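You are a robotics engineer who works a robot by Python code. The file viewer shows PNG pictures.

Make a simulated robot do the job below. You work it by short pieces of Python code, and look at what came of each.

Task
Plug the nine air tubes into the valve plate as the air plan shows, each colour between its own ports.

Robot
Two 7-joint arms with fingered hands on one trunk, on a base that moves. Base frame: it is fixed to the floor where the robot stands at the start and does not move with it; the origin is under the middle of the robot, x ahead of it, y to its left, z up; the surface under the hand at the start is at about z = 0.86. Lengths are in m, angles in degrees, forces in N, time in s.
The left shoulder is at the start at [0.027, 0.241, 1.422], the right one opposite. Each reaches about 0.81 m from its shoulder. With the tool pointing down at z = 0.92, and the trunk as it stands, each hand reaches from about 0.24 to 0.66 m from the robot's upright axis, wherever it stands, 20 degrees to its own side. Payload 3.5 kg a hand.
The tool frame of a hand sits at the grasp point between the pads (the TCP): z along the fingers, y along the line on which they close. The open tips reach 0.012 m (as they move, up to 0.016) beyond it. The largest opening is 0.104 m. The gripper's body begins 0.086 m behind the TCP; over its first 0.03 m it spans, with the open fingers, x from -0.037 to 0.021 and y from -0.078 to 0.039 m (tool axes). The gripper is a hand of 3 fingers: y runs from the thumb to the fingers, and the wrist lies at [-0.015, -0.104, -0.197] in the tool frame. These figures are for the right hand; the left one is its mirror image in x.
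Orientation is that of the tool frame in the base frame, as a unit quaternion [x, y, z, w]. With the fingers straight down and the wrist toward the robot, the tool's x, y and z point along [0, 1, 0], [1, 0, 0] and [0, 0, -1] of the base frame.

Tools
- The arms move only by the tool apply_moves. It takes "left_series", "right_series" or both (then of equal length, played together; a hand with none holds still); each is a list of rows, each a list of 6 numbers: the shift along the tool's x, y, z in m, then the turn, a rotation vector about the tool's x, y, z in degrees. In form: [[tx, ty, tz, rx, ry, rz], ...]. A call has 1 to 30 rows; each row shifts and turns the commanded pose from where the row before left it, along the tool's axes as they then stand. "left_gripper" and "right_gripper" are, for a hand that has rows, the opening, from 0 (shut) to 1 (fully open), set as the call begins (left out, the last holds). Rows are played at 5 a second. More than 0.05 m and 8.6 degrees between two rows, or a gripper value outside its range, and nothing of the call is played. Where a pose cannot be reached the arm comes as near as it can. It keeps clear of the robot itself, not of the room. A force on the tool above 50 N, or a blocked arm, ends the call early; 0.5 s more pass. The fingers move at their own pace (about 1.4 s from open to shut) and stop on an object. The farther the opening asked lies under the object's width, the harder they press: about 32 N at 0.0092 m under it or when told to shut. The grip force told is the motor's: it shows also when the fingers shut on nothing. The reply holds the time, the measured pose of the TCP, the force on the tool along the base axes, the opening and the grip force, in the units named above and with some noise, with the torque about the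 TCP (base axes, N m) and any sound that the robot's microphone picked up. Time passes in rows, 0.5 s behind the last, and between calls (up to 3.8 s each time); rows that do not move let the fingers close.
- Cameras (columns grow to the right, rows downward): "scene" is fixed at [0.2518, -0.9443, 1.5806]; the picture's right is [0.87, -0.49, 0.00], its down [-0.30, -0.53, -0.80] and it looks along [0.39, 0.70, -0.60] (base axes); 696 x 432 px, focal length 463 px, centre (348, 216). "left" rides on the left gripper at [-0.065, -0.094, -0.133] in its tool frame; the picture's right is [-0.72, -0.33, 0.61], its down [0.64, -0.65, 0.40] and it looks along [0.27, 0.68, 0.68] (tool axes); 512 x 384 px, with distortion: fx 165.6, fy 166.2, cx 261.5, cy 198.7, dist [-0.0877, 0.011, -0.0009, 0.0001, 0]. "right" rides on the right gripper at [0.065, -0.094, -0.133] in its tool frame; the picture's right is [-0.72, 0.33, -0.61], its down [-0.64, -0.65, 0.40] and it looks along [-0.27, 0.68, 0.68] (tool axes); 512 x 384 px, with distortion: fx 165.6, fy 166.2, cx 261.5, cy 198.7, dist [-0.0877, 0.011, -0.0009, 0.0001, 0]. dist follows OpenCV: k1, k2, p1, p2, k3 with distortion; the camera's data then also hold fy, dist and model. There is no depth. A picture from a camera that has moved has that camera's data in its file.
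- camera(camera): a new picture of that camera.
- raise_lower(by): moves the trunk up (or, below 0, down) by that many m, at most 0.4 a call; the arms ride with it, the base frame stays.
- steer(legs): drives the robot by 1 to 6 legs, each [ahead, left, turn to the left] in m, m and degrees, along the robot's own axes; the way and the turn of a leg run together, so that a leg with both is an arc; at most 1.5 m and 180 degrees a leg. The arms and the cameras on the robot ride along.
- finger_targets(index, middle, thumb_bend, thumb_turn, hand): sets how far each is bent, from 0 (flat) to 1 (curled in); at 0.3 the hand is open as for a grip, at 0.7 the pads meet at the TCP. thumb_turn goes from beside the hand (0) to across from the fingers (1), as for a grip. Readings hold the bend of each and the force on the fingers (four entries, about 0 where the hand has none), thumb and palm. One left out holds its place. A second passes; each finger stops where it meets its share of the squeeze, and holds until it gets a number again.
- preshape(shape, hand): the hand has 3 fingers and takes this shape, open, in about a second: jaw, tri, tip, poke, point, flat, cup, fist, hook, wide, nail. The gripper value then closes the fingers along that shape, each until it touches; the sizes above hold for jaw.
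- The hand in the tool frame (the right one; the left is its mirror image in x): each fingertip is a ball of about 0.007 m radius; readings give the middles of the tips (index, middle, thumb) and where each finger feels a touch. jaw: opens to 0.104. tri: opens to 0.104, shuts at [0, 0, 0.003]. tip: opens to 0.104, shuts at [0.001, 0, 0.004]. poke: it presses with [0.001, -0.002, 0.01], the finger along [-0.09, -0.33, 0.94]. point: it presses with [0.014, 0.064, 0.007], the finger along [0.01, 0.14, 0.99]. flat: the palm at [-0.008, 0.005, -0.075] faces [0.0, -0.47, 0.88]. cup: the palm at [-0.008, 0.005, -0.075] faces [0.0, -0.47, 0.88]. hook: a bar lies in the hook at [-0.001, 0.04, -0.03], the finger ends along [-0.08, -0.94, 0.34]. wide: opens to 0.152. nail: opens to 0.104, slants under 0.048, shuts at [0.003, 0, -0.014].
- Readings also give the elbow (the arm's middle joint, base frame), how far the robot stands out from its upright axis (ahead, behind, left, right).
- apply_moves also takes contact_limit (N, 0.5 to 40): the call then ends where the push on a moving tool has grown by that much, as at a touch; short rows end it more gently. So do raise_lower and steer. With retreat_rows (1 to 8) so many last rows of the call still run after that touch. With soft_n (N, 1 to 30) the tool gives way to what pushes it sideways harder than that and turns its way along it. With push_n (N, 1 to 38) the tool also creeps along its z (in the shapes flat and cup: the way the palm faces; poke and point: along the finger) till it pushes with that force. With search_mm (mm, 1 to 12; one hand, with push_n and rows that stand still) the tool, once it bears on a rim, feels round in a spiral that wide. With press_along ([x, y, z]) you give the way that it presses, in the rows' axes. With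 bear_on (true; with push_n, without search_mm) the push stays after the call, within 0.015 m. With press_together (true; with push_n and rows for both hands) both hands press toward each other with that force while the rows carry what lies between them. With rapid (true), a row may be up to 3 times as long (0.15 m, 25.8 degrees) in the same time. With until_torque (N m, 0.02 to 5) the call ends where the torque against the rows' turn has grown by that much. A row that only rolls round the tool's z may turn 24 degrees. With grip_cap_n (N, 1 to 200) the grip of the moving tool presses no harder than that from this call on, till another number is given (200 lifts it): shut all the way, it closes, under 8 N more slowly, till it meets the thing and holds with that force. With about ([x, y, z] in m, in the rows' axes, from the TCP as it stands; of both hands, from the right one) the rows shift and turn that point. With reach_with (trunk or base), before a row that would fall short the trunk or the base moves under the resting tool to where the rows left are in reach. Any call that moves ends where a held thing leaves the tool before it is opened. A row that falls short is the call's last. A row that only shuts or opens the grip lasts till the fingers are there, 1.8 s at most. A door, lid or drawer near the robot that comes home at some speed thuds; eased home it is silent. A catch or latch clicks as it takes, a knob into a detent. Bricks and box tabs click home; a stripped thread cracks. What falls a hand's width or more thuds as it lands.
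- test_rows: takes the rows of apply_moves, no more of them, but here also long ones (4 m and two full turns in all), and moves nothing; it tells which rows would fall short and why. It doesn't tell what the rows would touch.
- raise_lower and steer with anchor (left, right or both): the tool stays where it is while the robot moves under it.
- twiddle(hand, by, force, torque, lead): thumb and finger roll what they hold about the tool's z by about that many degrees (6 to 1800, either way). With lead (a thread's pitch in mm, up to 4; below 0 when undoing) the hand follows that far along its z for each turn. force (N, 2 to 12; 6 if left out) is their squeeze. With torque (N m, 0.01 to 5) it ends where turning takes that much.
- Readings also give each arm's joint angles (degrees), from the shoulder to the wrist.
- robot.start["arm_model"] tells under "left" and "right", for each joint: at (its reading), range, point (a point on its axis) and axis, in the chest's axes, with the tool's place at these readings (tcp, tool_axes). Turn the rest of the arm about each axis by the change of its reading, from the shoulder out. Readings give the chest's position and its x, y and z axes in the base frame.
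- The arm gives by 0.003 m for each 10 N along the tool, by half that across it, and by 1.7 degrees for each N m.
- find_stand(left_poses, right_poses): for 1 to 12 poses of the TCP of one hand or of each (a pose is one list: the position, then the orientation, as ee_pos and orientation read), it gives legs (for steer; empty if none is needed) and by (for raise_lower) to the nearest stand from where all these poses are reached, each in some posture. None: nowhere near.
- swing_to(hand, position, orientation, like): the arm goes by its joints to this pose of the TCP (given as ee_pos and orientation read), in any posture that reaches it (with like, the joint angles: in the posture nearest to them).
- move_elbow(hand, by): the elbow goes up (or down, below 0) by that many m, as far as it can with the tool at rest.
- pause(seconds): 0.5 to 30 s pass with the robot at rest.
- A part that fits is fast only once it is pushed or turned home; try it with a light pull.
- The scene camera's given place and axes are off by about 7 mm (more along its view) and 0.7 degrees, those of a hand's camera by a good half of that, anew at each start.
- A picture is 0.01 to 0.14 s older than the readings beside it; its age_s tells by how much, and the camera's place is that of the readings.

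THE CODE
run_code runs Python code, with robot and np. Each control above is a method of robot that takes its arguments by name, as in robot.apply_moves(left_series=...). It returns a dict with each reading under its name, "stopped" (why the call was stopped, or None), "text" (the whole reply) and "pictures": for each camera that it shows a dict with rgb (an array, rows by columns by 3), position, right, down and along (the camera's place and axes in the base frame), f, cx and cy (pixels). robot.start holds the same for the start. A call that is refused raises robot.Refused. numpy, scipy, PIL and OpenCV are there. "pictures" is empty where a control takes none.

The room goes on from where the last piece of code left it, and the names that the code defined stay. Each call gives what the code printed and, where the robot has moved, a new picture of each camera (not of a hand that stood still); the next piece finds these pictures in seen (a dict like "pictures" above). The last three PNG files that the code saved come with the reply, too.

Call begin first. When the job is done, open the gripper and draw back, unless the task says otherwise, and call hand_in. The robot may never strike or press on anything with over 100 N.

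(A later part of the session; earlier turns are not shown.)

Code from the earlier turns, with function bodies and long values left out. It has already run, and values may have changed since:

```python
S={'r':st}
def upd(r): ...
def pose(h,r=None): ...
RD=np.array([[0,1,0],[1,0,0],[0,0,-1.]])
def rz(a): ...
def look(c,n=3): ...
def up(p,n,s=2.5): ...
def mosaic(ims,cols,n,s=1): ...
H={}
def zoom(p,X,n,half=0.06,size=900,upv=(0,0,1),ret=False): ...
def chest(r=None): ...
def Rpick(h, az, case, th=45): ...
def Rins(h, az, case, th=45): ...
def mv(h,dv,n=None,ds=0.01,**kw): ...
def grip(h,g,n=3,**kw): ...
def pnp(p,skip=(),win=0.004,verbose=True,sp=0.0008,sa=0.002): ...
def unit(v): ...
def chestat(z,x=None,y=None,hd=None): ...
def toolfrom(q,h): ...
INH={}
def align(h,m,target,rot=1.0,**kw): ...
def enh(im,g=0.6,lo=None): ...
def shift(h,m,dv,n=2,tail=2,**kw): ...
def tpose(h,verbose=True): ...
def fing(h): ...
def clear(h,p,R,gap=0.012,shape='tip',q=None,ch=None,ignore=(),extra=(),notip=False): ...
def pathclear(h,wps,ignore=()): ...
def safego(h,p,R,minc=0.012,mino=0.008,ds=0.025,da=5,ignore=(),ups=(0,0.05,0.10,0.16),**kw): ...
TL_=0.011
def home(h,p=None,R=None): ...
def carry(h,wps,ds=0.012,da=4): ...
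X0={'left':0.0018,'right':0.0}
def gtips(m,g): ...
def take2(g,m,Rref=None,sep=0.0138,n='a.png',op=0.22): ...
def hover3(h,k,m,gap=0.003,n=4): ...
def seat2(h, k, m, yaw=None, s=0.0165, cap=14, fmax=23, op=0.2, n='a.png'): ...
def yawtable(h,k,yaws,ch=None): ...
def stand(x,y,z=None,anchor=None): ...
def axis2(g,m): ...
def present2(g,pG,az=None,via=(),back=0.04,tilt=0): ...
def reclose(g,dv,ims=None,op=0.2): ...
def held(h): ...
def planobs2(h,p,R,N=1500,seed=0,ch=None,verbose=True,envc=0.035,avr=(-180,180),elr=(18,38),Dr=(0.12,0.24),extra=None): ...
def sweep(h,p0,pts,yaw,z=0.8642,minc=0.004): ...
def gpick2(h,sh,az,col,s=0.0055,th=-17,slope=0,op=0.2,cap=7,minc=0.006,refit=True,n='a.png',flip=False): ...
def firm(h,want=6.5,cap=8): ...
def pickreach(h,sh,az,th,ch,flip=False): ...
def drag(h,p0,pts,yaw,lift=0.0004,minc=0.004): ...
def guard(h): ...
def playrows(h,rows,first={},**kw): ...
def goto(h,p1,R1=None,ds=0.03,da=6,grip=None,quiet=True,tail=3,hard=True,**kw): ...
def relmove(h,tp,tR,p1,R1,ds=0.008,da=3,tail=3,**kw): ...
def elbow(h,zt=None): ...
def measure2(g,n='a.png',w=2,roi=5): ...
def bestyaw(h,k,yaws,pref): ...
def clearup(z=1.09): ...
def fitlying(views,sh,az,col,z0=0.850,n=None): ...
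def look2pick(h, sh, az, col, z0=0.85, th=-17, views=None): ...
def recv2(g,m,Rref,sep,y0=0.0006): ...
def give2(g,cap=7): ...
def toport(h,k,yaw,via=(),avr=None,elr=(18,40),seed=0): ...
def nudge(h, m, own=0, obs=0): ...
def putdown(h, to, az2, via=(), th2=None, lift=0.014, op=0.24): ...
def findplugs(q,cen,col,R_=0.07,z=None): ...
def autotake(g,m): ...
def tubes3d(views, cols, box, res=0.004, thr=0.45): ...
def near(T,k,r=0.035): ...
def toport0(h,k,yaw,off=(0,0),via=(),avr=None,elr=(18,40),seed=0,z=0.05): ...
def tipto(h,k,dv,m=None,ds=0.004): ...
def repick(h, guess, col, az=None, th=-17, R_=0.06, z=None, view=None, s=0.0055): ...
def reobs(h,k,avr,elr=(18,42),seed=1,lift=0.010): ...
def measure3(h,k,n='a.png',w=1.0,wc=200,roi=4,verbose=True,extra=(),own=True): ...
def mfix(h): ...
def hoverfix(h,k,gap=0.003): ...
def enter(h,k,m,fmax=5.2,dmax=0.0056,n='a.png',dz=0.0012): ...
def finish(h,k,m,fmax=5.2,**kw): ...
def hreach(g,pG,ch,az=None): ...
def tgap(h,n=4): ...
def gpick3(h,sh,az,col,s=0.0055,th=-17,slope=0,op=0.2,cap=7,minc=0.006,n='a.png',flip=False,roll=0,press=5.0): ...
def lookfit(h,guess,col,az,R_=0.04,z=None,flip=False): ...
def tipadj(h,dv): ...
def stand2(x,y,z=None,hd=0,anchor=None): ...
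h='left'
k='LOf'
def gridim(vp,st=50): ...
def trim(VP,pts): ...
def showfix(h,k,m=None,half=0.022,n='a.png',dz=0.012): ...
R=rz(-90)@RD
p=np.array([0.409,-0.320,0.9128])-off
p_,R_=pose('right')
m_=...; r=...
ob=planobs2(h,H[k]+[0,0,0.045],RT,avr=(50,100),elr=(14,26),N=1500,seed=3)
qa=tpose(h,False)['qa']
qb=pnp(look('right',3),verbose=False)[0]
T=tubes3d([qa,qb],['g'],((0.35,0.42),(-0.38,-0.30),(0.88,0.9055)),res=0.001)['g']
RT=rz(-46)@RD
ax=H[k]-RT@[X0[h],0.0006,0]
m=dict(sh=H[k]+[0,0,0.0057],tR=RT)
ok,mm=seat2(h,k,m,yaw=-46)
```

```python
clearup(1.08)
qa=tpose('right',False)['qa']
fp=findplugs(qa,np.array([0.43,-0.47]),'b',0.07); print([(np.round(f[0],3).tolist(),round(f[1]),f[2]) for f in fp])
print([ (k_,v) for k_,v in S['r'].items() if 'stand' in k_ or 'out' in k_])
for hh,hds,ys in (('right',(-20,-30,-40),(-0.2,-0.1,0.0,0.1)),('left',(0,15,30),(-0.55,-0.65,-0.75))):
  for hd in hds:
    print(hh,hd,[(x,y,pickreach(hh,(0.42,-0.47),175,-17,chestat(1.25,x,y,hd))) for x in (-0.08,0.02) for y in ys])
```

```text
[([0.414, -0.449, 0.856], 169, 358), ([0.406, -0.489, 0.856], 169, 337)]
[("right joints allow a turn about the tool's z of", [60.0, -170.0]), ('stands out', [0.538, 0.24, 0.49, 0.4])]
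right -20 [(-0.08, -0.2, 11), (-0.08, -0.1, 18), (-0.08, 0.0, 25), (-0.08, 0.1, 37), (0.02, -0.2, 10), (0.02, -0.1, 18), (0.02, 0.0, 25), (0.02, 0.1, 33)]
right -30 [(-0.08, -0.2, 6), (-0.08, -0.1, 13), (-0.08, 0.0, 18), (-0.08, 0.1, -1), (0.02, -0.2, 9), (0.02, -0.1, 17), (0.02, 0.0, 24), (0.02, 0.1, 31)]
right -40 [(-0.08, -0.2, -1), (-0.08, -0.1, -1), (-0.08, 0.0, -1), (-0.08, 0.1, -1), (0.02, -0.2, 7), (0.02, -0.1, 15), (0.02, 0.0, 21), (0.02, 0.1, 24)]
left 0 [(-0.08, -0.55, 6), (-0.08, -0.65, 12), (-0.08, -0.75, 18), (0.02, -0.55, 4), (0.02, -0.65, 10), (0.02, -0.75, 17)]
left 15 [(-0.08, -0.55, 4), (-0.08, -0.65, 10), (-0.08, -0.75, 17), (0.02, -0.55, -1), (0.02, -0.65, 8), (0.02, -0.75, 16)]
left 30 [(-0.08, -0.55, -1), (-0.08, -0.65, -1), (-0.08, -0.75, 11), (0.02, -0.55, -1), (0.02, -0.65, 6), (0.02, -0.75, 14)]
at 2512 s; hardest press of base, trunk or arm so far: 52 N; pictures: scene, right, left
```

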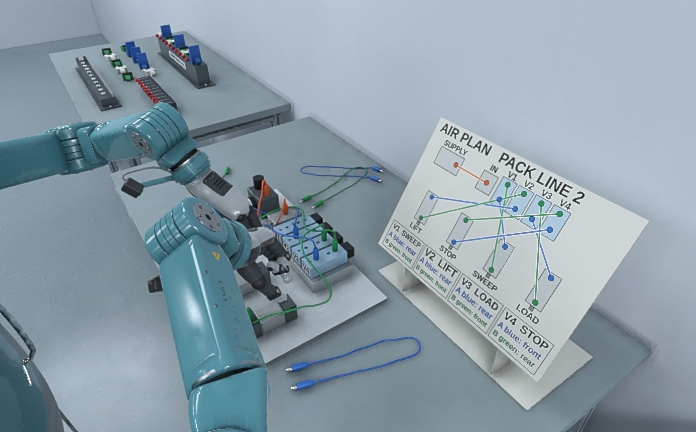

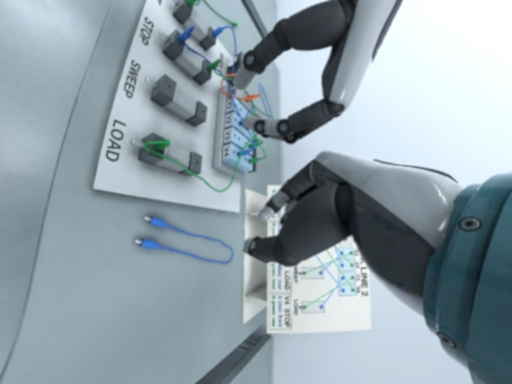

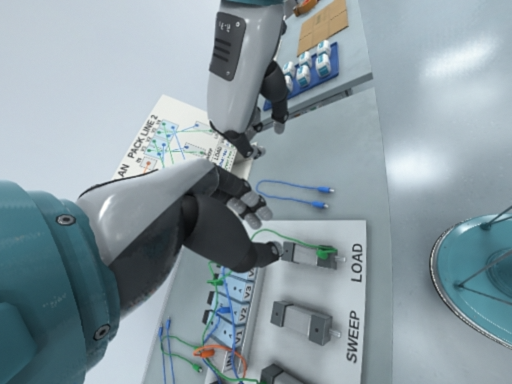

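```python
for hd in (10,0,-10,-20):
    print(hd,[(x,y,pickreach('right',(0.414,-0.449),169,-17,chestat(1.25,x,y,hd)),pickreach('right',(0.406,-0.489),169,-17,chestat(1.25,x,y,hd))) for x in (-0.06,0.03) for y in (0.0,0.08,0.16)])
R=Rpick('right',169,2,-17)
for xy in ((0.414,-0.449),(0.406,-0.489)): print(clear('right',np.r_[xy,0.8624],R,0.024,ignore=('table',)))
for base in [(-0.03,-0.2,1.26),(-0.03,-0.3,1.26),(0.02,-0.25,1.26)]:
    ch=chestat(base[2],base[0],base[1]); print(base,[(pG,[(az,hreach('right',pG,ch,az)) for az in (90,103)]) for pG in [(0.50,-0.33,1.04),(0.52,-0.26,1.05)]])
    print('  V3A',[(a,b,c) for a,b,c,d in yawtable('left','V3A',range(-120,31,15),ch)])
```

```text
10 [(-0.06, 0.0, 23, 24), (-0.06, 0.08, 25, 27), (-0.06, 0.16, 32, 36), (0.03, 0.0, 20, 21), (0.03, 0.08, 23, 26), (0.03, 0.16, 30, 34)]
0 [(-0.06, 0.0, 23, 25), (-0.06, 0.08, 27, 30), (-0.06, 0.16, 34, 43), (0.03, 0.0, 21, 22), (0.03, 0.08, 24, 26), (0.03, 0.16, 29, 33)]
-10 [(-0.06, 0.0, 23, 26), (-0.06, 0.08, 29, 32), (-0.06, 0.16, 37, 42), (0.03, 0.0, 21, 23), (0.03, 0.08, 25, 27), (0.03, 0.16, 31, 34)]
-20 [(-0.06, 0.0, 22, 25), (-0.06, 0.08, 28, 31), (-0.06, 0.16, 40, 35), (0.03, 0.0, 21, 23), (0.03, 0.08, 26, 29), (0.03, 0.16, 33, 37)]
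(6.2, 'tip', 'plate')
(37.1, 'f', 'plate')
(-0.03, -0.2, 1.26) [((0.5, -0.33, 1.04), [(90, (49, 23, 27)), (103, (45, 28, 37))]), ((0.52, -0.26, 1.05), [(90, (54, 36, 39)), (103, (40, 35, 38))])]
  V3A [(-120, -1, 4.5), (-105, -1, 3.3), (-90, 15, -0.2), (-75, 25, 1.1), (-60, 29, 5.2), (-45, 30, 8.4), (-30, 28, 7.2), (-15, 26, 6.1), (0, 22, 8.4), (15, 18, 8.3), (30, 12, 8.0)]
(-0.03, -0.3, 1.26) [((0.5, -0.33, 1.04), [(90, (47, 38, 38)), (103, (47, 41, 44))]), ((0.52, -0.26, 1.05), [(90, (51, 51, 52)), (103, (46, 45, 40))])]
  V3A [(-120, -1, 4.5), (-105, -1, 3.3), (-90, 33, -0.2), (-75, 39, 1.1), (-60, 48, 5.2), (-45, 49, 8.4), (-30, 41, 7.2), (-15, 39, 6.1), (0, 32, 8.4), (15, 24, 8.3), (30, 17, 8.0)]
(0.02, -0.25, 1.26) [((0.5, -0.33, 1.04), [(90, (39, 36, 39)), (103, (47, 39, 42))]), ((0.52, -0.26, 1.05), [(90, (42, 43, 38)), (103, (50, 47, 44))])]
  V3A [(-120, 23, 4.5), (-105, 32, 3.3), (-90, 38, -0.2), (-75, 46, 1.1), (-60, 48, 5.2), (-45, 47, 8.4), (-30, 39, 7.2), (-15, 33, 6.1), (0, 24, 8.4), (15, 16, 8.3), (30, 10, 8.0)]
at 2512 s; hardest press of base, trunk or arm so far: 52 N; pictures: none, as the robot has not moved
```

```python
home('left',[0.40,-0.20,1.13],Rins('left',-90,2,60))
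home('right',[0.38,-0.70,1.13],Rins('right',80,2,60))
stand2(-0.04,0.03,1.25,0)
s2,a2=lookfit('right',(0.406,-0.489),'b',169,R_=0.03)
gpick3('right',s2,a2,'b',roll=0.5)
firm('right',want=6.0); print(tgap('right'))
```

```text
elbow left None [0.1016, 0.038, 1.1346] [47.4, 53.6, -19.8, 115.5, 70.1, -79.4, 49.3]
elbow right None [0.0764, -0.9258, 1.1263] [37.3, 55.5, -8.4, 124.3, 64.7, -83.9, 59.2]
steer None [-0.0418, 0.0366, -0.1]
[-0.011, 0.0346, 1.2598] [0.4548, 0.27, 1.1285] [0.4294, -0.2323, 1.1305]
pnp 0 [([0.406, -0.487, 0.856], 168, 390)]
[ 0.4047 -0.4863  0.8562] 167.8 0.12
touch True [ 0.6 -1.8  0.1] [2.6, 0.1, 0.0, 0.1, 1.1, 0.0] [-0.6, -0.9, 3.3]
light [5.6, 0.0, 0.1, 0.1, 3.1, 0.1] [-0.24, -1.16, 4.46]
pressed 1 [6.5, 0.0, 0.0, 0.0, 3.1, 0.0] [0.68, -1.72, 5.37]
tips=[[0.0009, 0.0096, 0.0052], [-0.0093, -0.0035, -0.0539], [-0.0001, -0.0132, 0.0022]] ff=[3.0, 0.1, 0.1, 0.1, 2.8, 0.1] g=3.0 w=0.0078 F=[0.9, 0.0, 0.0]
contact offset mm (index,thumb) [-0.6  2.6] plug offset ~2.0 gap 22.8 Tn [4.1 4.7] Cn [4.7 2.1] Ty [ 4.7 -6.9] [3.0, 0.1, 0.1, 0.1, 2.8, 0.0]
gap,force (22.8, 2.8)
firm 12.6 tips=[[0.0003, 0.0089, 0.0035], [-0.0092, -0.0031, -0.0578], [0.0008, -0.013, 0.0025]] ff=[5.3, 0.0, 0.1, 0.1, 5.5, 0.0] g=6.3 w=0.0077 F=[-0.9, -0.4, -0.3]
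(21.9, 5.5)
at 2548 s; hardest press of base, trunk or arm so far: 52 N; pictures: scene, right, left, b.png, a.png
```

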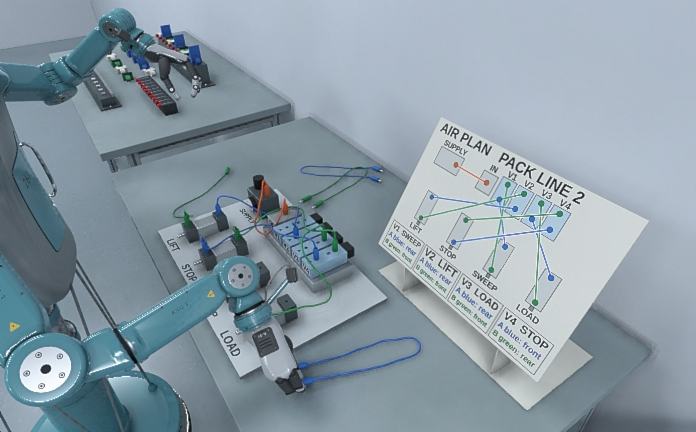

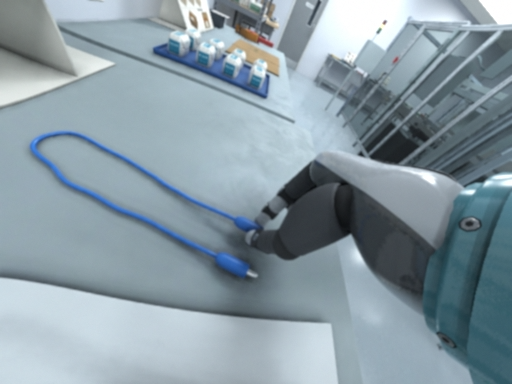

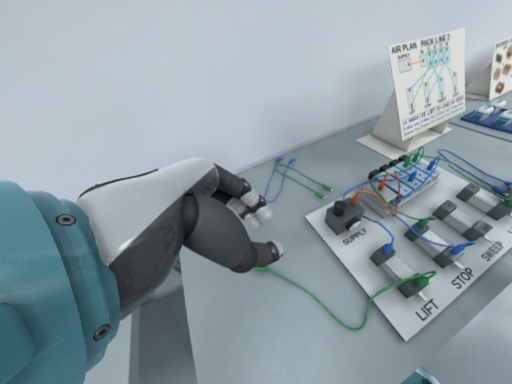

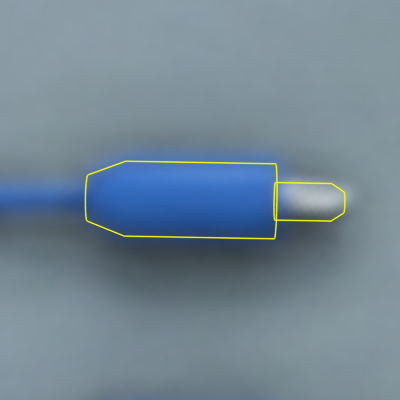

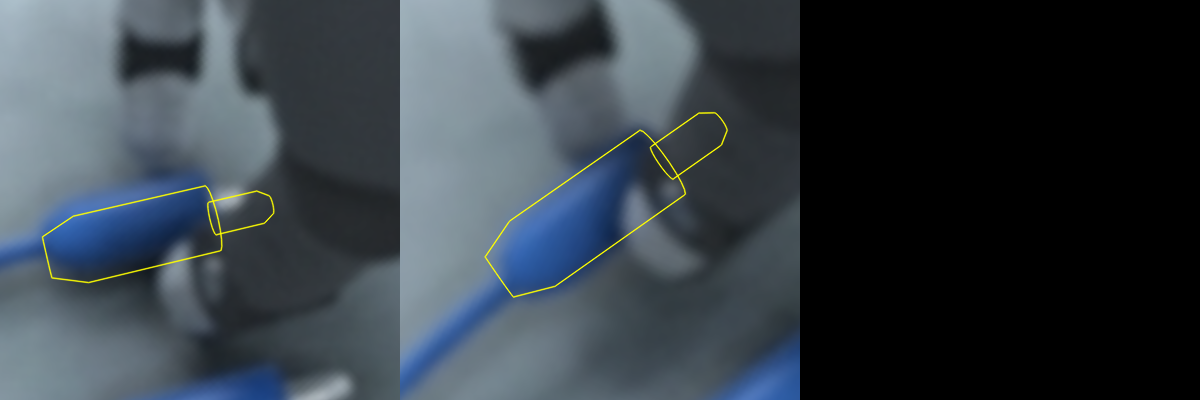

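```python
R0=pose('right')[1]
carry('right',[(np.array([0.42,-0.49,0.90]),R0),(np.array([0.44,-0.50,0.92]),Rpick('right',215,2,-17))])
stand2(-0.06,-0.22,1.26,0,anchor='right')
carry('right',[(np.array([0.45,-0.51,0.93]),Rpick('right',262,2,-10))])
stand2(-0.07,-0.45,1.26,0,anchor='right')
print(tgap('right'),[(az,hreach('right',(0.45,-0.51,1.02),chest(),az)) for az in (85,95,103)])
```

```text
carried [5.3, 0.0, 0.0, 0.0, 4.8, 0.1] [0.4, -0.1, -0.4]
steer None [-0.0608, -0.2195, -0.1]
[-0.0286, -0.2175, 1.2588] [0.4364, 0.0164, 1.1278] [0.4399, -0.4956, 0.9197]
carried [5.6, 0.0, 0.1, 0.0, 5.4, 0.0] [-0.2, 0.0, 0.6]
steer None [-0.0691, -0.4498, -0.1]
[-0.0388, -0.4504, 1.2586] [0.4257, -0.2162, 1.1281] [0.4494, -0.5124, 0.9303]
(22.5, 5.0) [(85, (47, 39, 42)), (95, (56, 37, 40)), (103, (40, 38, 42))]
at 2569 s; hardest press of base, trunk or arm so far: 52 N; pictures: scene, right, left
```

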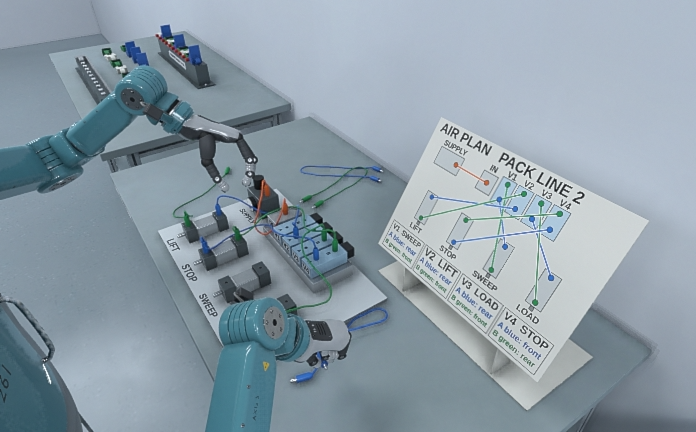

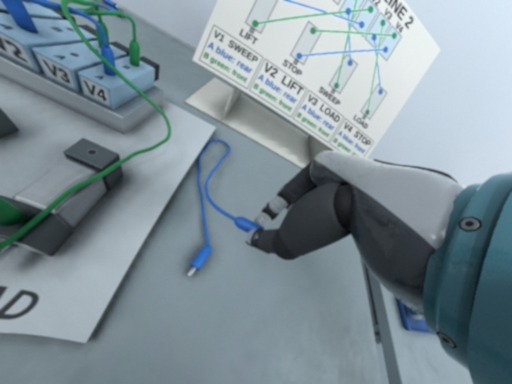

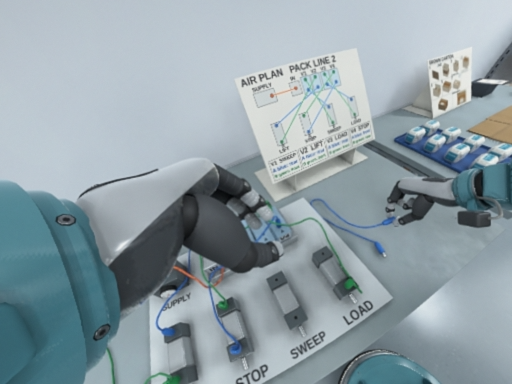

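```python
def tubeview(m,half=0.07):
    qg=look('right',2); qr=look('left',2)
    mosaic([enh(zoom(q,m['sh']+[0,0,0.03],None,half,600)['rgb']) for q in (pnp(qg,verbose=False)[0],pnp(qr,verbose=False)[0])],2,'b.png')
m=present2('right',[0.44,-0.52,1.02],az=95,via=[(np.array([0.445,-0.515,0.99]),Rins('right',92,2,55))],back=0.055)
print(tgap('right')); tubeview(m)
```

```text
carried [5.0, 0.0, 0.1, 0.0, 4.9, 0.0] [0.1, -0.2, 0.4]
pnp 4 0 rms 0.17 giver frame [-3.3 -0.3  3.4] [-0.847  0.006 -0.532] off 3.3 | in receiver [ 0.7 -4.3 61.4] [0.004 0.258 0.966]
tips=[[0.0012, 0.0103, 0.0046], [-0.0092, -0.0031, -0.0578], [-0.0004, -0.0122, 0.0021]] ff=[4.9, 0.0, 0.0, 0.1, 4.8, 0.1] g=5.6 w=0.0058 F=[0.2, -0.6, -0.7]
(22.5, 4.8)
at 2589 s; hardest press of base, trunk or arm so far: 52 N; pictures: scene, right, left, a.png, b.png
```

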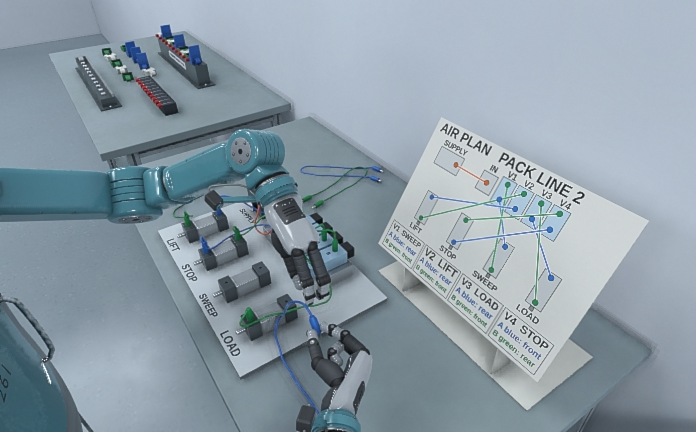

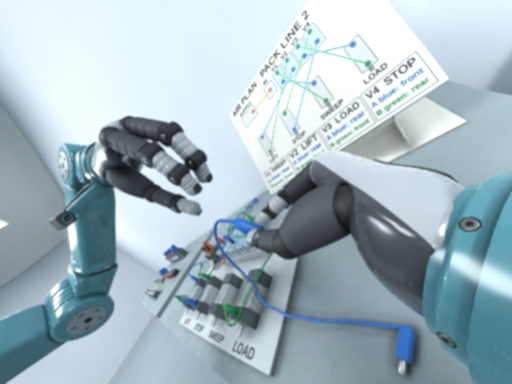

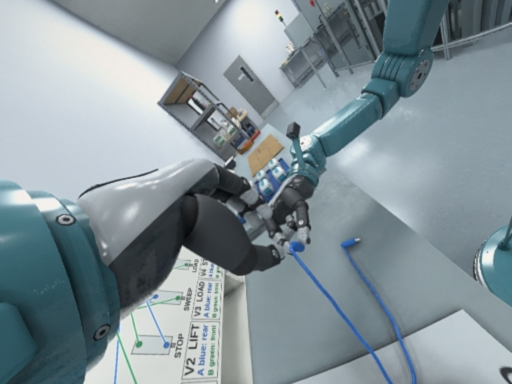

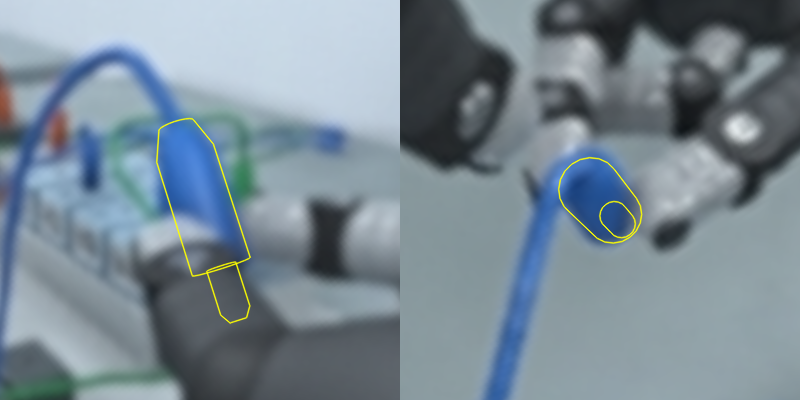

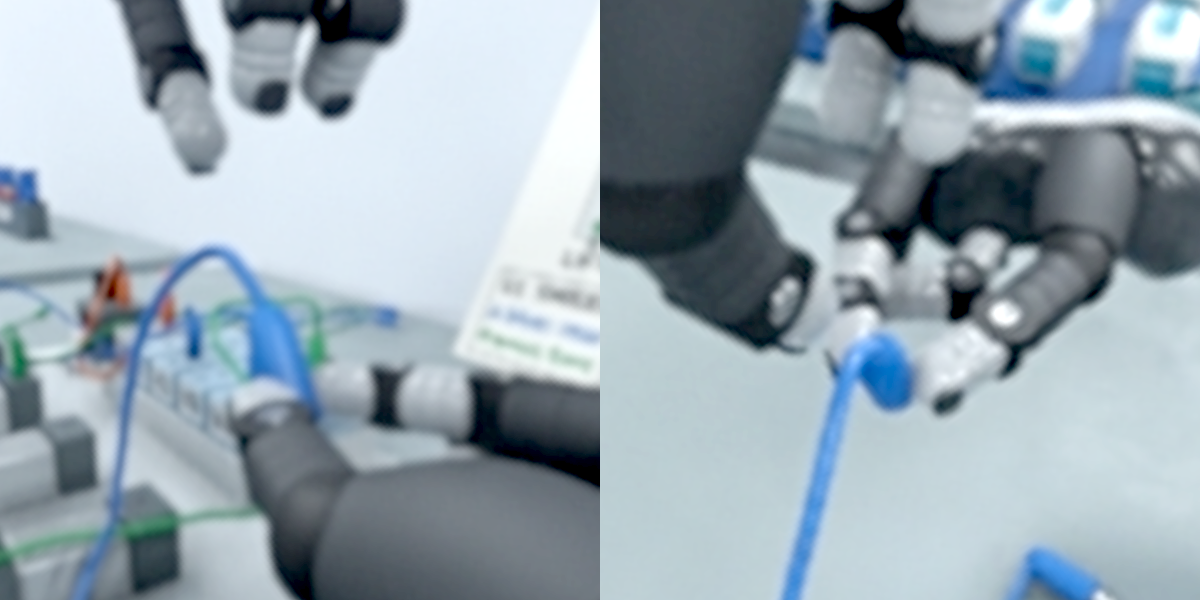

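```python
m['Rref']=rz(-10)@m['Rref']
ok=autotake('right',m)
```

```text
pnp 4 0 rms 0.13 giver frame [-3.6  0.2  4.1] [-0.842  0.031 -0.539] off 4.2 | in receiver [ 4.5 -0.8 32. ] [-0.026  0.014  1.   ]
at [-0.  -0.4 -0.3] ff [0.0, 0.0, 0.0, 0.1, 0.0, 0.0] [4.9, 0.0, 0.1, 0.0, 4.9, 0.1]
recv tips=[[-0.0089, 0.0066, 0.0045], [0.0091, 0.0116, 0.005], [0.0002, -0.0107, 0.003]] ff=[2.0, 3.9, 0.0, 0.0, 4.5, 0.0] g=3.3 w=0.0 F=[-0.4, 0.7, 1.2] [ 2.2  1.4 12.3]
giver tips=[[0.0012, 0.0103, 0.0046], [-0.0092, -0.0031, -0.0578], [-0.0004, -0.0122, 0.0021]] ff=[4.5, 0.0, 0.0, 0.0, 5.1, 0.0] g=5.9 w=0.0058 F=[0.1, 0.0, -1.5]
open F [0.31, -0.22, -0.17] None [4.7, 0.1, 0.1, 0.1, 4.8, 0.1]
recv tips=[[-0.0092, 0.0067, 0.0038], [0.0084, 0.0093, 0.0053], [-0.0005, -0.0119, 0.0043]] ff=[2.5, 3.6, 0.0, 0.1, 4.9, 0.0] g=3.7 w=0.0012 F=[-0.2, 0.1, 0.7] [ 0.8  0.  12. ] [-0.17, -0.27, 0.31] [[-0.0054, 0.0041, 0.0053], [0.0053, 0.0047, 0.0044], [0.001, -0.0066, 0.0035]]
giver tips=[[0.0012, 0.0103, 0.0046], [-0.0092, -0.0031, -0.0578], [-0.0004, -0.0122, 0.0021]] ff=[4.5, 0.0, 0.1, 0.0, 4.7, 0.1] g=6.3 w=0.0058 F=[0.7, -0.5, -1.3]
grip ok [ 0.8  0.  12. ] 0.4
at 2605 s; hardest press of base, trunk or arm so far: 52 N; pictures: scene, left, a.png
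```

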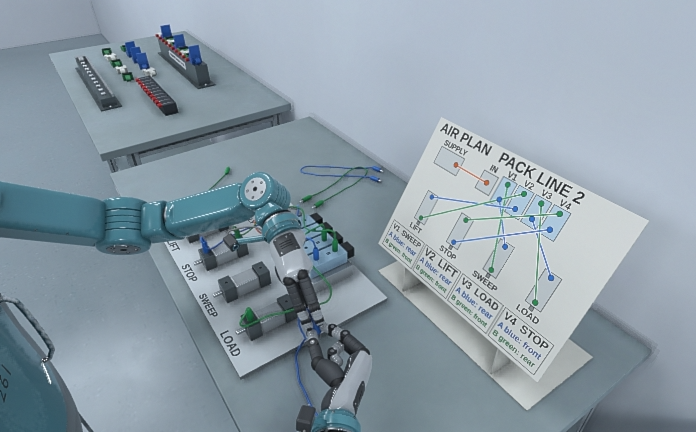

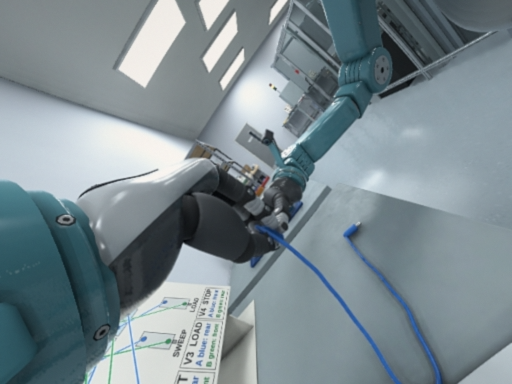

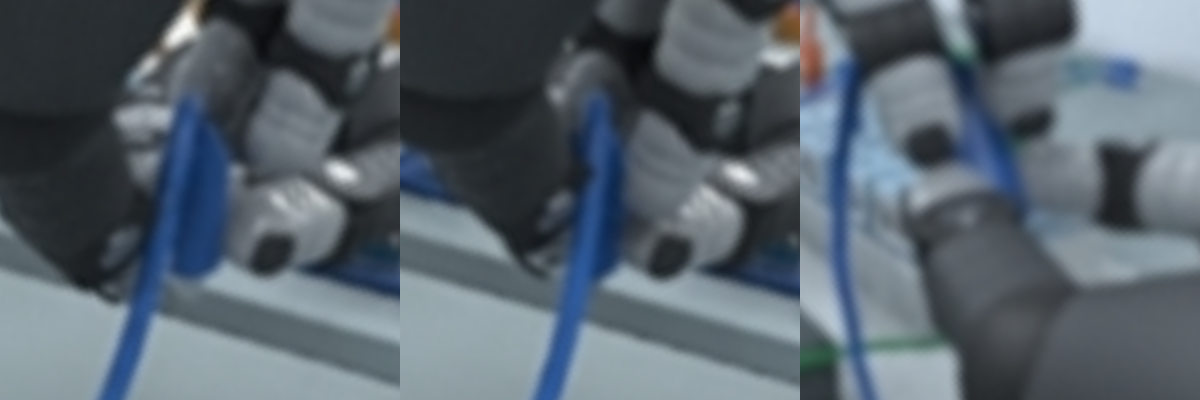

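```python
give2('right')
safego('right',[0.40,-0.68,1.12],Rins('right',75,2,50))
Rl=rz(-85)@RD
carry('left',[(np.array([0.52,-0.49,1.06]),Rl)])
stand2(0.0,-0.42,1.26,0,anchor='both')
carry('left',[(np.array([0.59,-0.42,1.07]),Rl),(np.array([0.585,-0.33,1.06]),rz(-70)@RD)])
qr=look('right',2); up(qr,'a.png',2)
```

```text
recv tips=[[-0.0092, 0.0067, 0.0038], [0.0079, 0.0093, 0.0035], [-0.0003, -0.0106, 0.0043]] ff=[3.3, 5.1, 0.0, 0.0, 7.8, 0.0] g=7.6 w=0.0011 F=[-0.1, 0.2, 0.2] [ 0.5  0.7 11.4]
elbow up right 0.997 -> 1.0545 None
carried [3.5, 5.2, 0.0, 0.0, 7.9, 0.1] [-0.1, 0.4, -0.4]
steer None [-0.0008, -0.4251, -0.4]
[0.0308, -0.4209, 1.2596] [0.5187, -0.4923, 1.0588] [0.3993, -0.6807, 1.1213]
carried [3.7, 5.3, 0.1, 0.0, 7.7, 0.0] [-0.2, -0.2, 0.1]
at 2625 s; hardest press of base, trunk or arm so far: 52 N; pictures: scene, right, left, a.png
```

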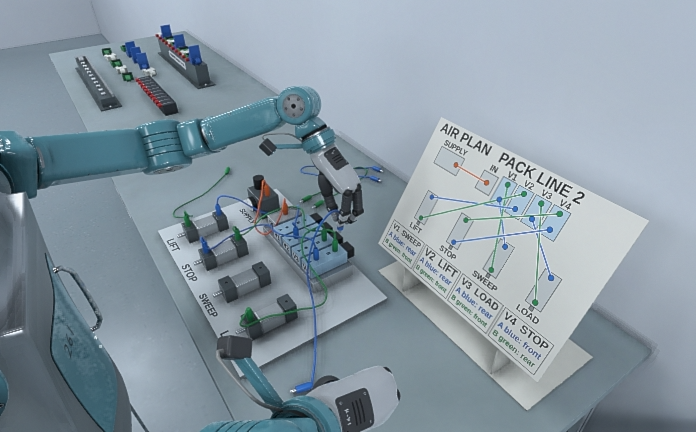

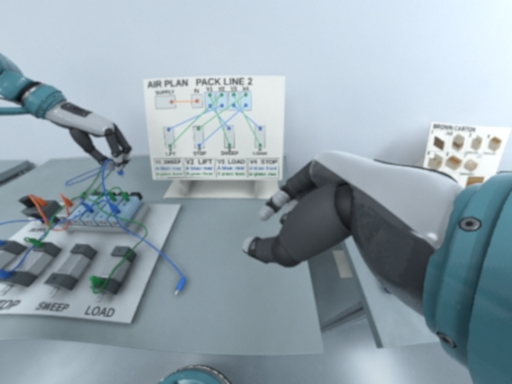

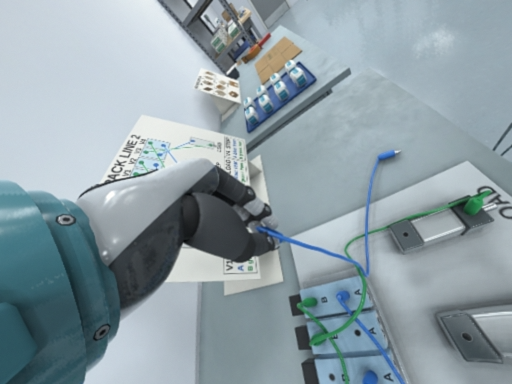

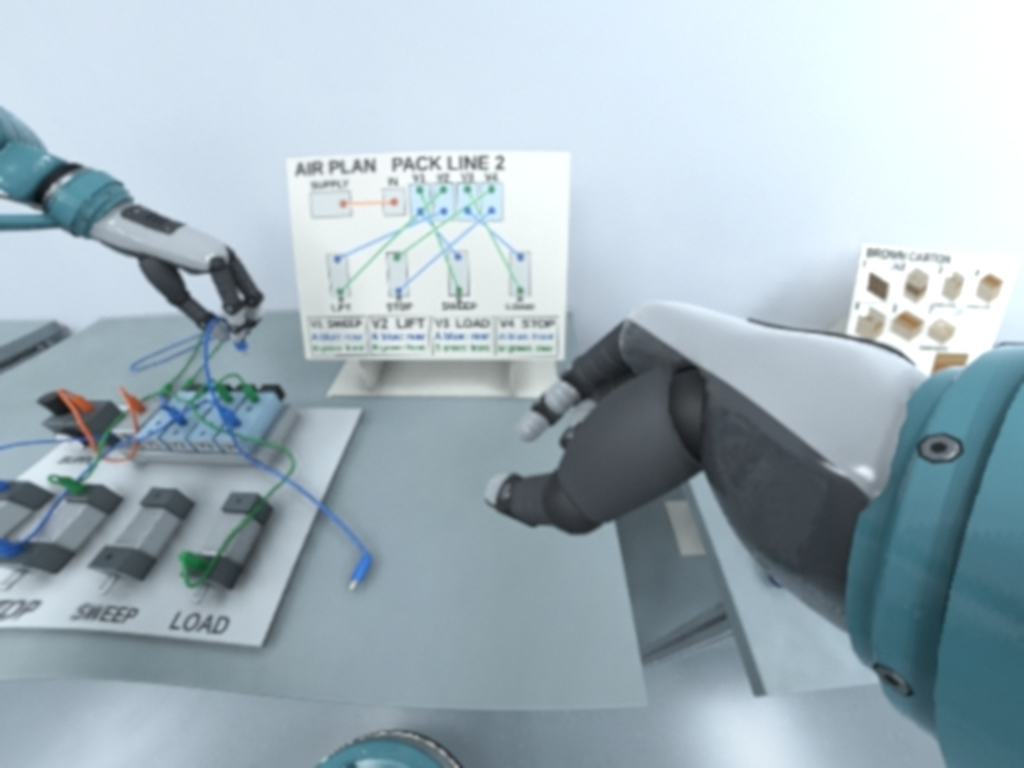

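```python
h='left';k='V3A'
stand2(0.0,-0.29,1.26,0,anchor='both')
print(yawtable(h,k,range(-75,1,15)))
m=toport0(h,k,-45,via=[(np.array([0.56,-0.25,1.045]),rz(-50)@RD)],avr=(15,130),z=0.085)
mosaic([enh(zoom(q,H[k]+[0,0,0.025],None,0.07,600)['rgb']) for q in (m['qa'],m['qb'])],2,'b.png')
T=tubes3d([m['qa'],m['qb']],['g','b'],((0.50,0.62),(-0.29,-0.15),(0.922,0.99)),res=0.002)
near(T,k)
```

```text
steer None [-0.0003, -0.2868, -0.1]
[0.0304, -0.287, 1.2575] [0.586, -0.3299, 1.0596] [0.4021, -0.6818, 1.1213]
[(-75, 42, 1.1, 'V2A'), (-60, 51, 5.2, 'V4A'), (-45, 50, 8.4, 'valves'), (-30, 42, 7.2, 'V3B'), (-15, 35, 6.1, 'V3B'), (0, 27, 8.4, 'valves')]
obs score 0.355 av 72 (own -11) el 26 D 0.183 nf 10 margin 39 [ 0.6396 -0.3384  0.9247] [ 0.34 -0.16 -0.93] 204
carried [3.7, 5.5, 0.1, 0.0, 7.6, 0.0] [0.4, 0.5, 0.5]
pnp 9 4 d [-0.034  0.031 -0.999] rms 0.148 inhand [ 1.7 -0.5 24.4] [ 0.006 -0.05   0.999] circ [ 0.4  0.2 10.9] tip-hole [-3.7 -0.3 52.1]
V3A g [[2, -12, 54], [8, 14, 46], [14, -12, 44], [-10, -20, 54], [8, -24, 58], [6, 28, 42], [30, -18, 22]]
V3A b [[0, 0, 68], [0, 0, 44], [-8, -2, 30], [12, 0, 36], [-12, 4, 18], [-14, 0, 52], [14, -6, 2], [-12, -12, 40]]
at 2637 s; hardest press of base, trunk or arm so far: 52 N; pictures: scene, right, left, a.png, b.png
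```

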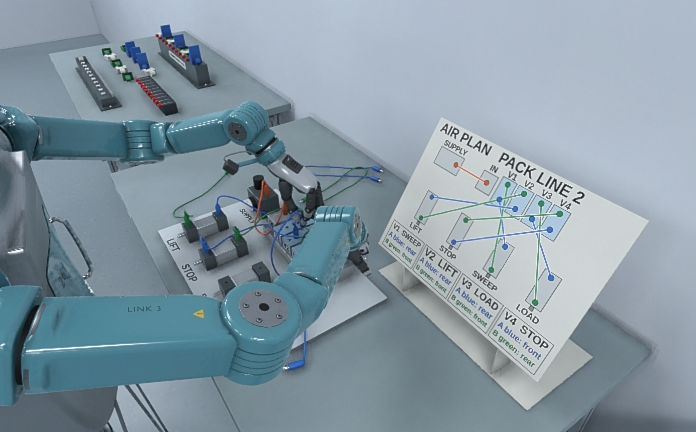

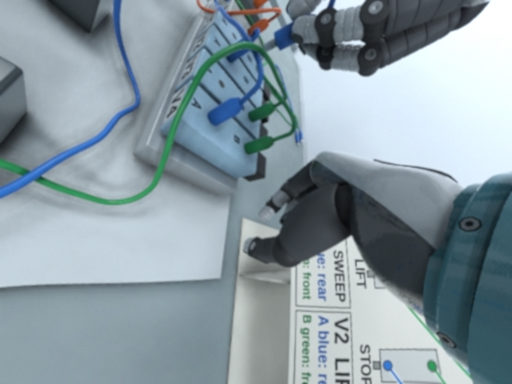

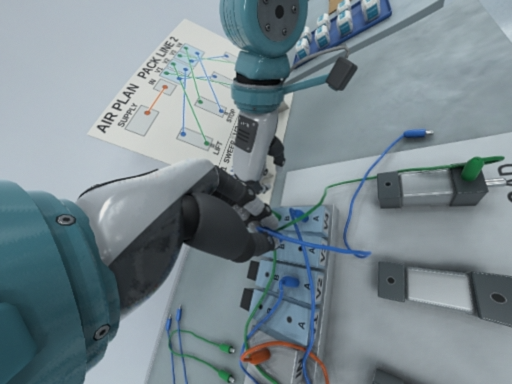

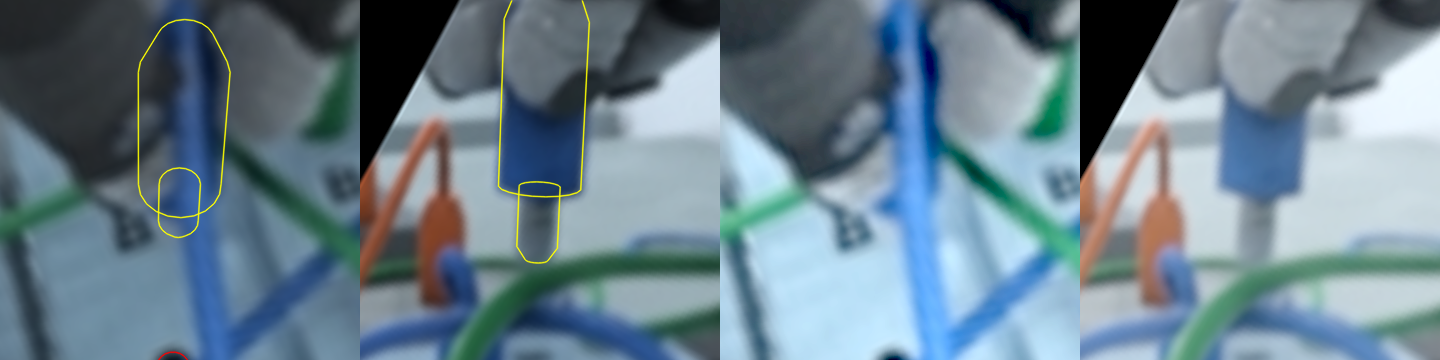

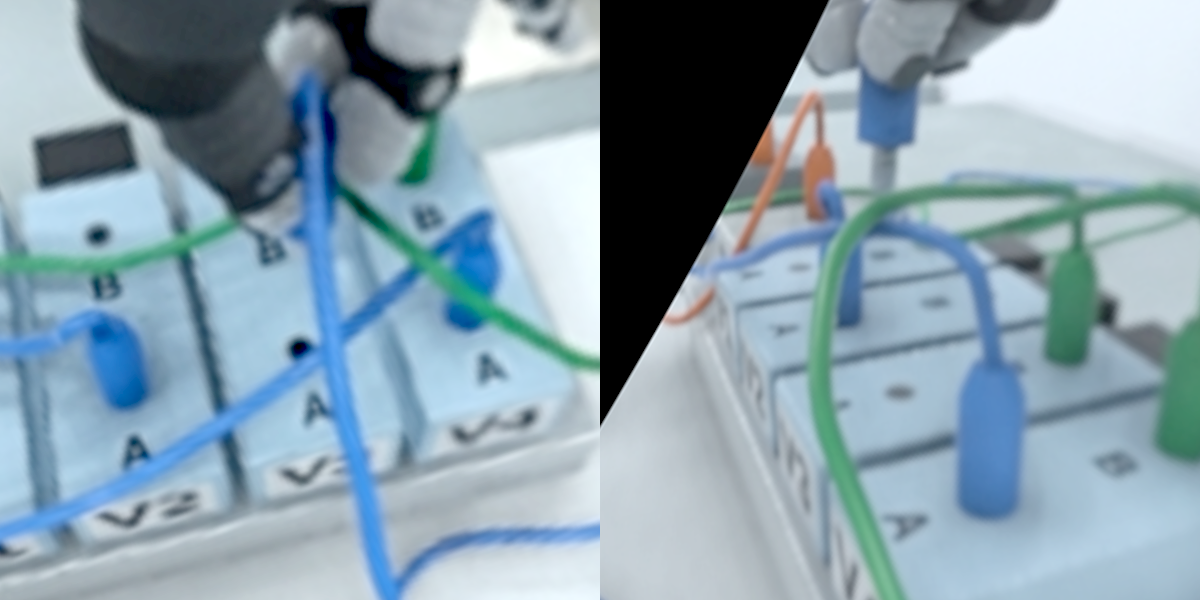

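```python
EX=[(m['qb'],m['tp'],m['tR'])]; OB1=toolfrom(m['qb'],'right')
p_,R_=pose(h)
ob=planobs3(h,p_,R_,avr=(112,160),elr=(8,35),N=1500,seed=1,Dr=(0.12,0.26),azo_=72) or planobs3(h,p_,R_,avr=(0,34),elr=(8,30),N=1500,seed=1,Dr=(0.12,0.26),azo_=72)
safego('right',ob[0],ob[1])
m=measure3(h,k,roi=4,n='a.png',extra=EX,own=False,w=0.5,wc=60)
```

```text
no observer 10
obs score 0.273 av 13 (own 72) el 25 D 0.135 nf 13 margin 26 [ 0.5259 -0.3373  0.9236] [ 0.   -0.18 -0.98] 445
pnp 8 8 d [-0.047  0.067 -0.997] rms 0.097 inhand [ 2.2 -0.9 24.7] [ 0.022 -0.085  0.996] circ [ 0.4  0.2 10.9] tip-hole [-3.9  0.6 51.9]
at 2641 s; hardest press of base, trunk or arm so far: 52 N; pictures: scene, right, a.png
```

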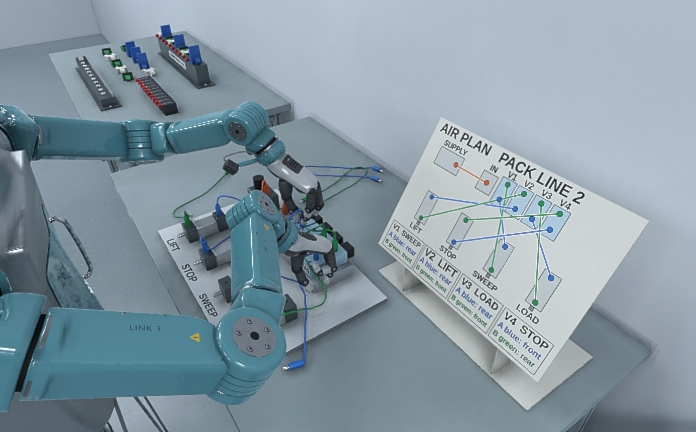

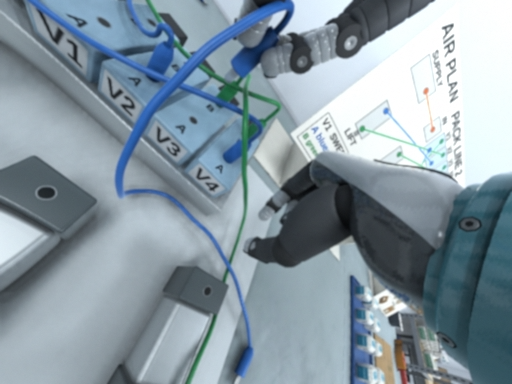

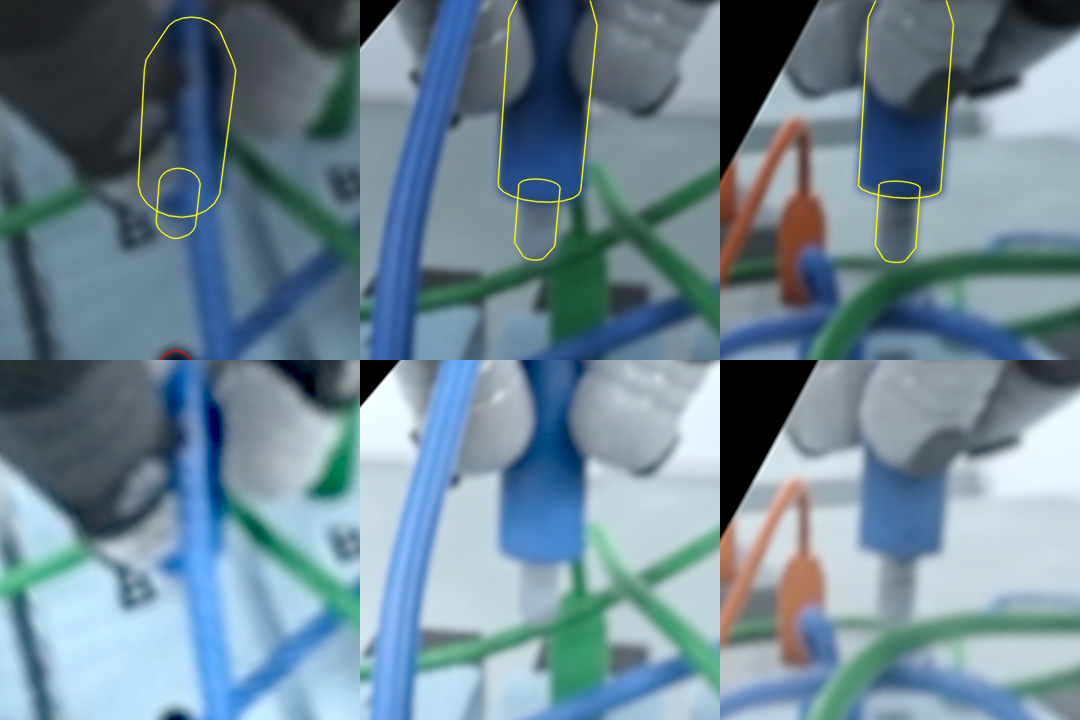

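```python
d=unit(np.array([-0.028,0.042,-1.0])); tip=m['tip']+np.array([0.0,-0.0004,0]); sh=tip-TL_*d
INH[h]=(m['tR'].T@(sh-m['tp']),m['tR'].T@d); print(INH[h])
safego('right',OB1[0]+[0,0,0.004],OB1[1])
m=mfix(h); align(h,m,H[k]+[-0.002,0.015,0.052],rot=1.0)
tipto(h,k,[-2,15,20],ds=0.005); print(S['r']['left_force'])
tipto(h,k,[0,-3,18],ds=0.004); print(S['r']['left_force'])
tipto(h,k,[0,0,8],ds=0.004); print(S['r']['left_force'],fing(h))
m=showfix(h,k,half=0.035,dz=0.022)
```

```text
(array([ 0.0019, -0.0009,  0.0246]), array([ 0.0172, -0.0539,  0.9984]))
[-0.1, 0.6, 0.3]
[1.0, 0.2, 0.1]
[-1.3, -0.1, 0.6] tips=[[-0.0088, 0.006, 0.0034], [0.0081, 0.0079, 0.0042], [-0.0003, -0.0106, 0.0043]] ff=[4.2, 5.7, 0.0, 0.0, 7.9, 0.0] g=7.2 w=0.0008 F=[-1.3, -0.1, 0.6]
pnp 9 3 tip [ 0.2 -0.4  7.3] [ 0.003  0.003 -1.   ]
at 2650 s; hardest press of base, trunk or arm so far: 52 N; pictures: scene, right, left, a.png
```

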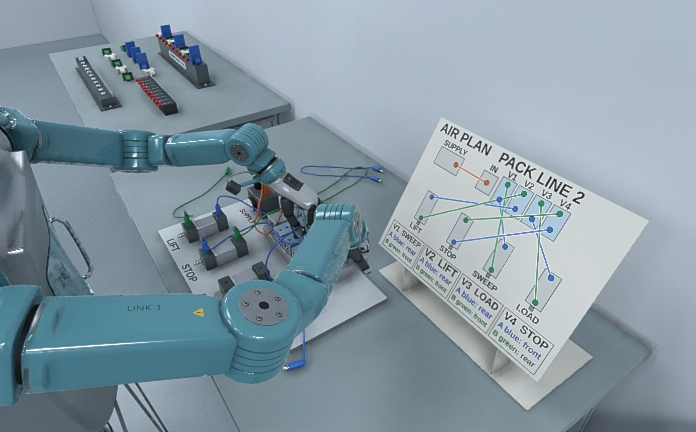

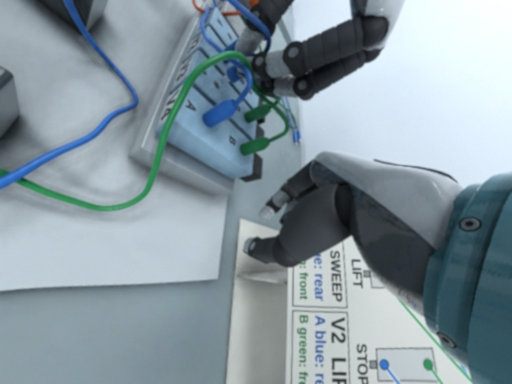

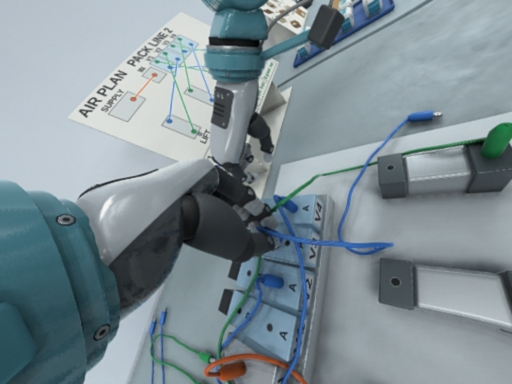

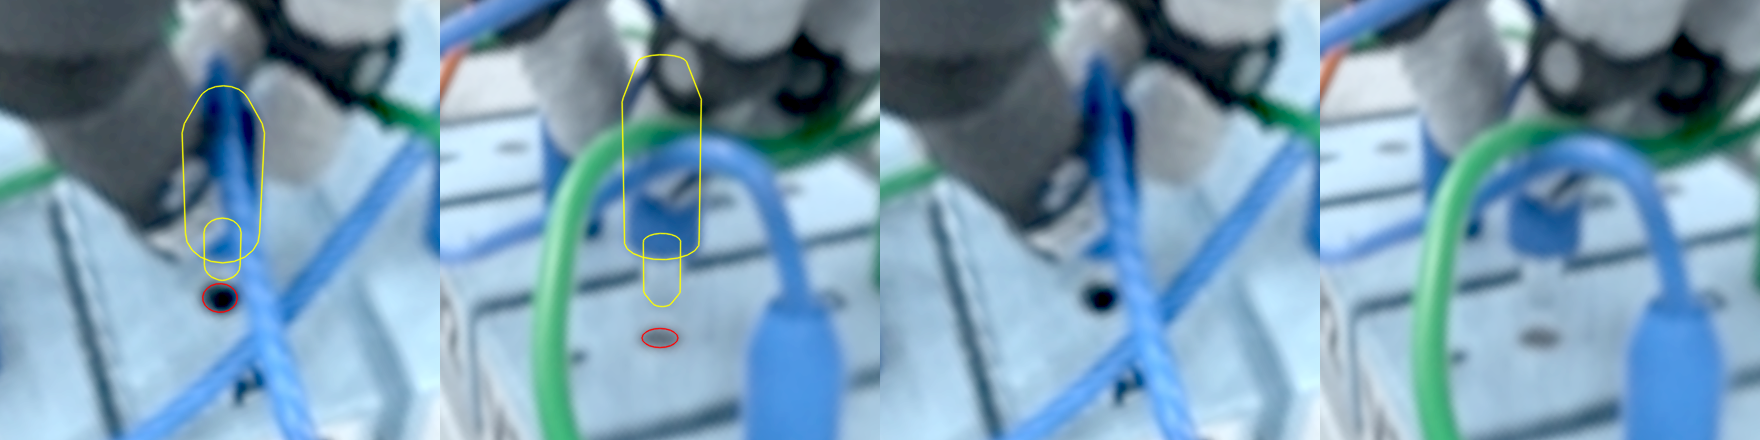

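```python
m=tipadj(h,[0.3,-0.1,0])
m=hoverfix(h,k,gap=0.003)
m=finish(h,k,m,yaw=-45)
```

```text
[-0.1, -0.4, 1.4] F0.2 | [-0.4, 0.3, 0.7] F0.2 | [0.1, -0.1, -0.3] F0.1 | [-0.1, -0.0, -1.5] F1.3 | [0.5, -0.4, -2.2] F2.5 | [0.4, -0.5, -3.0] F3.5 | [-0.2, -0.4, -3.6] F3.3 | [-0.1, -0.5, -5.0] F4.0 | [0.4, -0.1, -5.6] F5.4 [] 
tips=[[-0.0088, 0.006, 0.0034], [0.0081, 0.0079, 0.0042], [-0.0003, -0.0106, 0.0043]] ff=[4.4, 6.4, 0.1, 0.1, 9.1, 0.0] g=6.8 w=0.0009 F=[-0.8, 0.7, 6.9] [ 0.4  0.2 10.9]
at [ 0.  -0.4  0.4] [0.0, 0.0, 0.0, 0.1, 0.0, 0.0]
tips=[[-0.0076, 0.0057, 0.0041], [0.0085, 0.0092, 0.0038], [-0.0007, -0.0115, 0.0041]] ff=[2.0, 4.2, 0.1, 0.1, 4.5, 0.1] g=4.5 w=0.0042 F=[0.3, 0.2, 1.5] [ 2.2 -0.4 11.5]
[0.2, -0.5, 26.8] F[-0.3, -0.1, 1.6] c[1.4, 0.3, 12.0] | [0.1, -1.0, 26.5] F[-0.7, 0.1, 4.0] c[1.5, 0.3, 10.8] | [-0.1, -1.1, 26.0] F[0.4, -0.1, 5.9] c[1.4, 0.5, 10.7] | [0.5, -1.0, 25.5] F[-0.7, -0.2, 6.8] c[1.4, 0.5, 10.7] | [0.6, -0.8, 24.5] F[-1.4, -0.5, 10.5] c[1.4, 0.5, 10.7] | [0.1, -0.5, 23.8] F[0.0, 0.1, 13.0] c[1.4, 0.5, 10.7] | [-0.1, -0.4, 23.2] F[0.0, -1.0, 13.8] c[1.4, 0.5, 10.7] | [0.1, -0.5, 19.7] F[-0.6, 0.0, 11.9] c[1.4, 0.0, 10.9]
SNAP tips=[[-0.008, 0.0056, 0.0037], [0.01, 0.0068, 0.0045], [-0.0019, -0.0104, 0.0037]] ff=[6.9, 10.7, 0.0, 0.0, 14.4, 0.0] g=14.0 w=0.0024 F=[-0.6, 0.0, 11.9]
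shift None [0.5526, -0.2207, 1.0075] tips=[[-0.0092, 0.019, 0.0045], [0.0084, 0.0189, 0.0039], [0.0, -0.0196, 0.0033]] ff=[0.0, 0.0, 0.0, 0.0, 0.0, 0.0] g=0.0 w=0.0252 F=[0.5, 0.0, -0.1] []
at 2680 s; hardest press of base, trunk or arm so far: 52 N; pictures: scene, left, b.png, a.png
```

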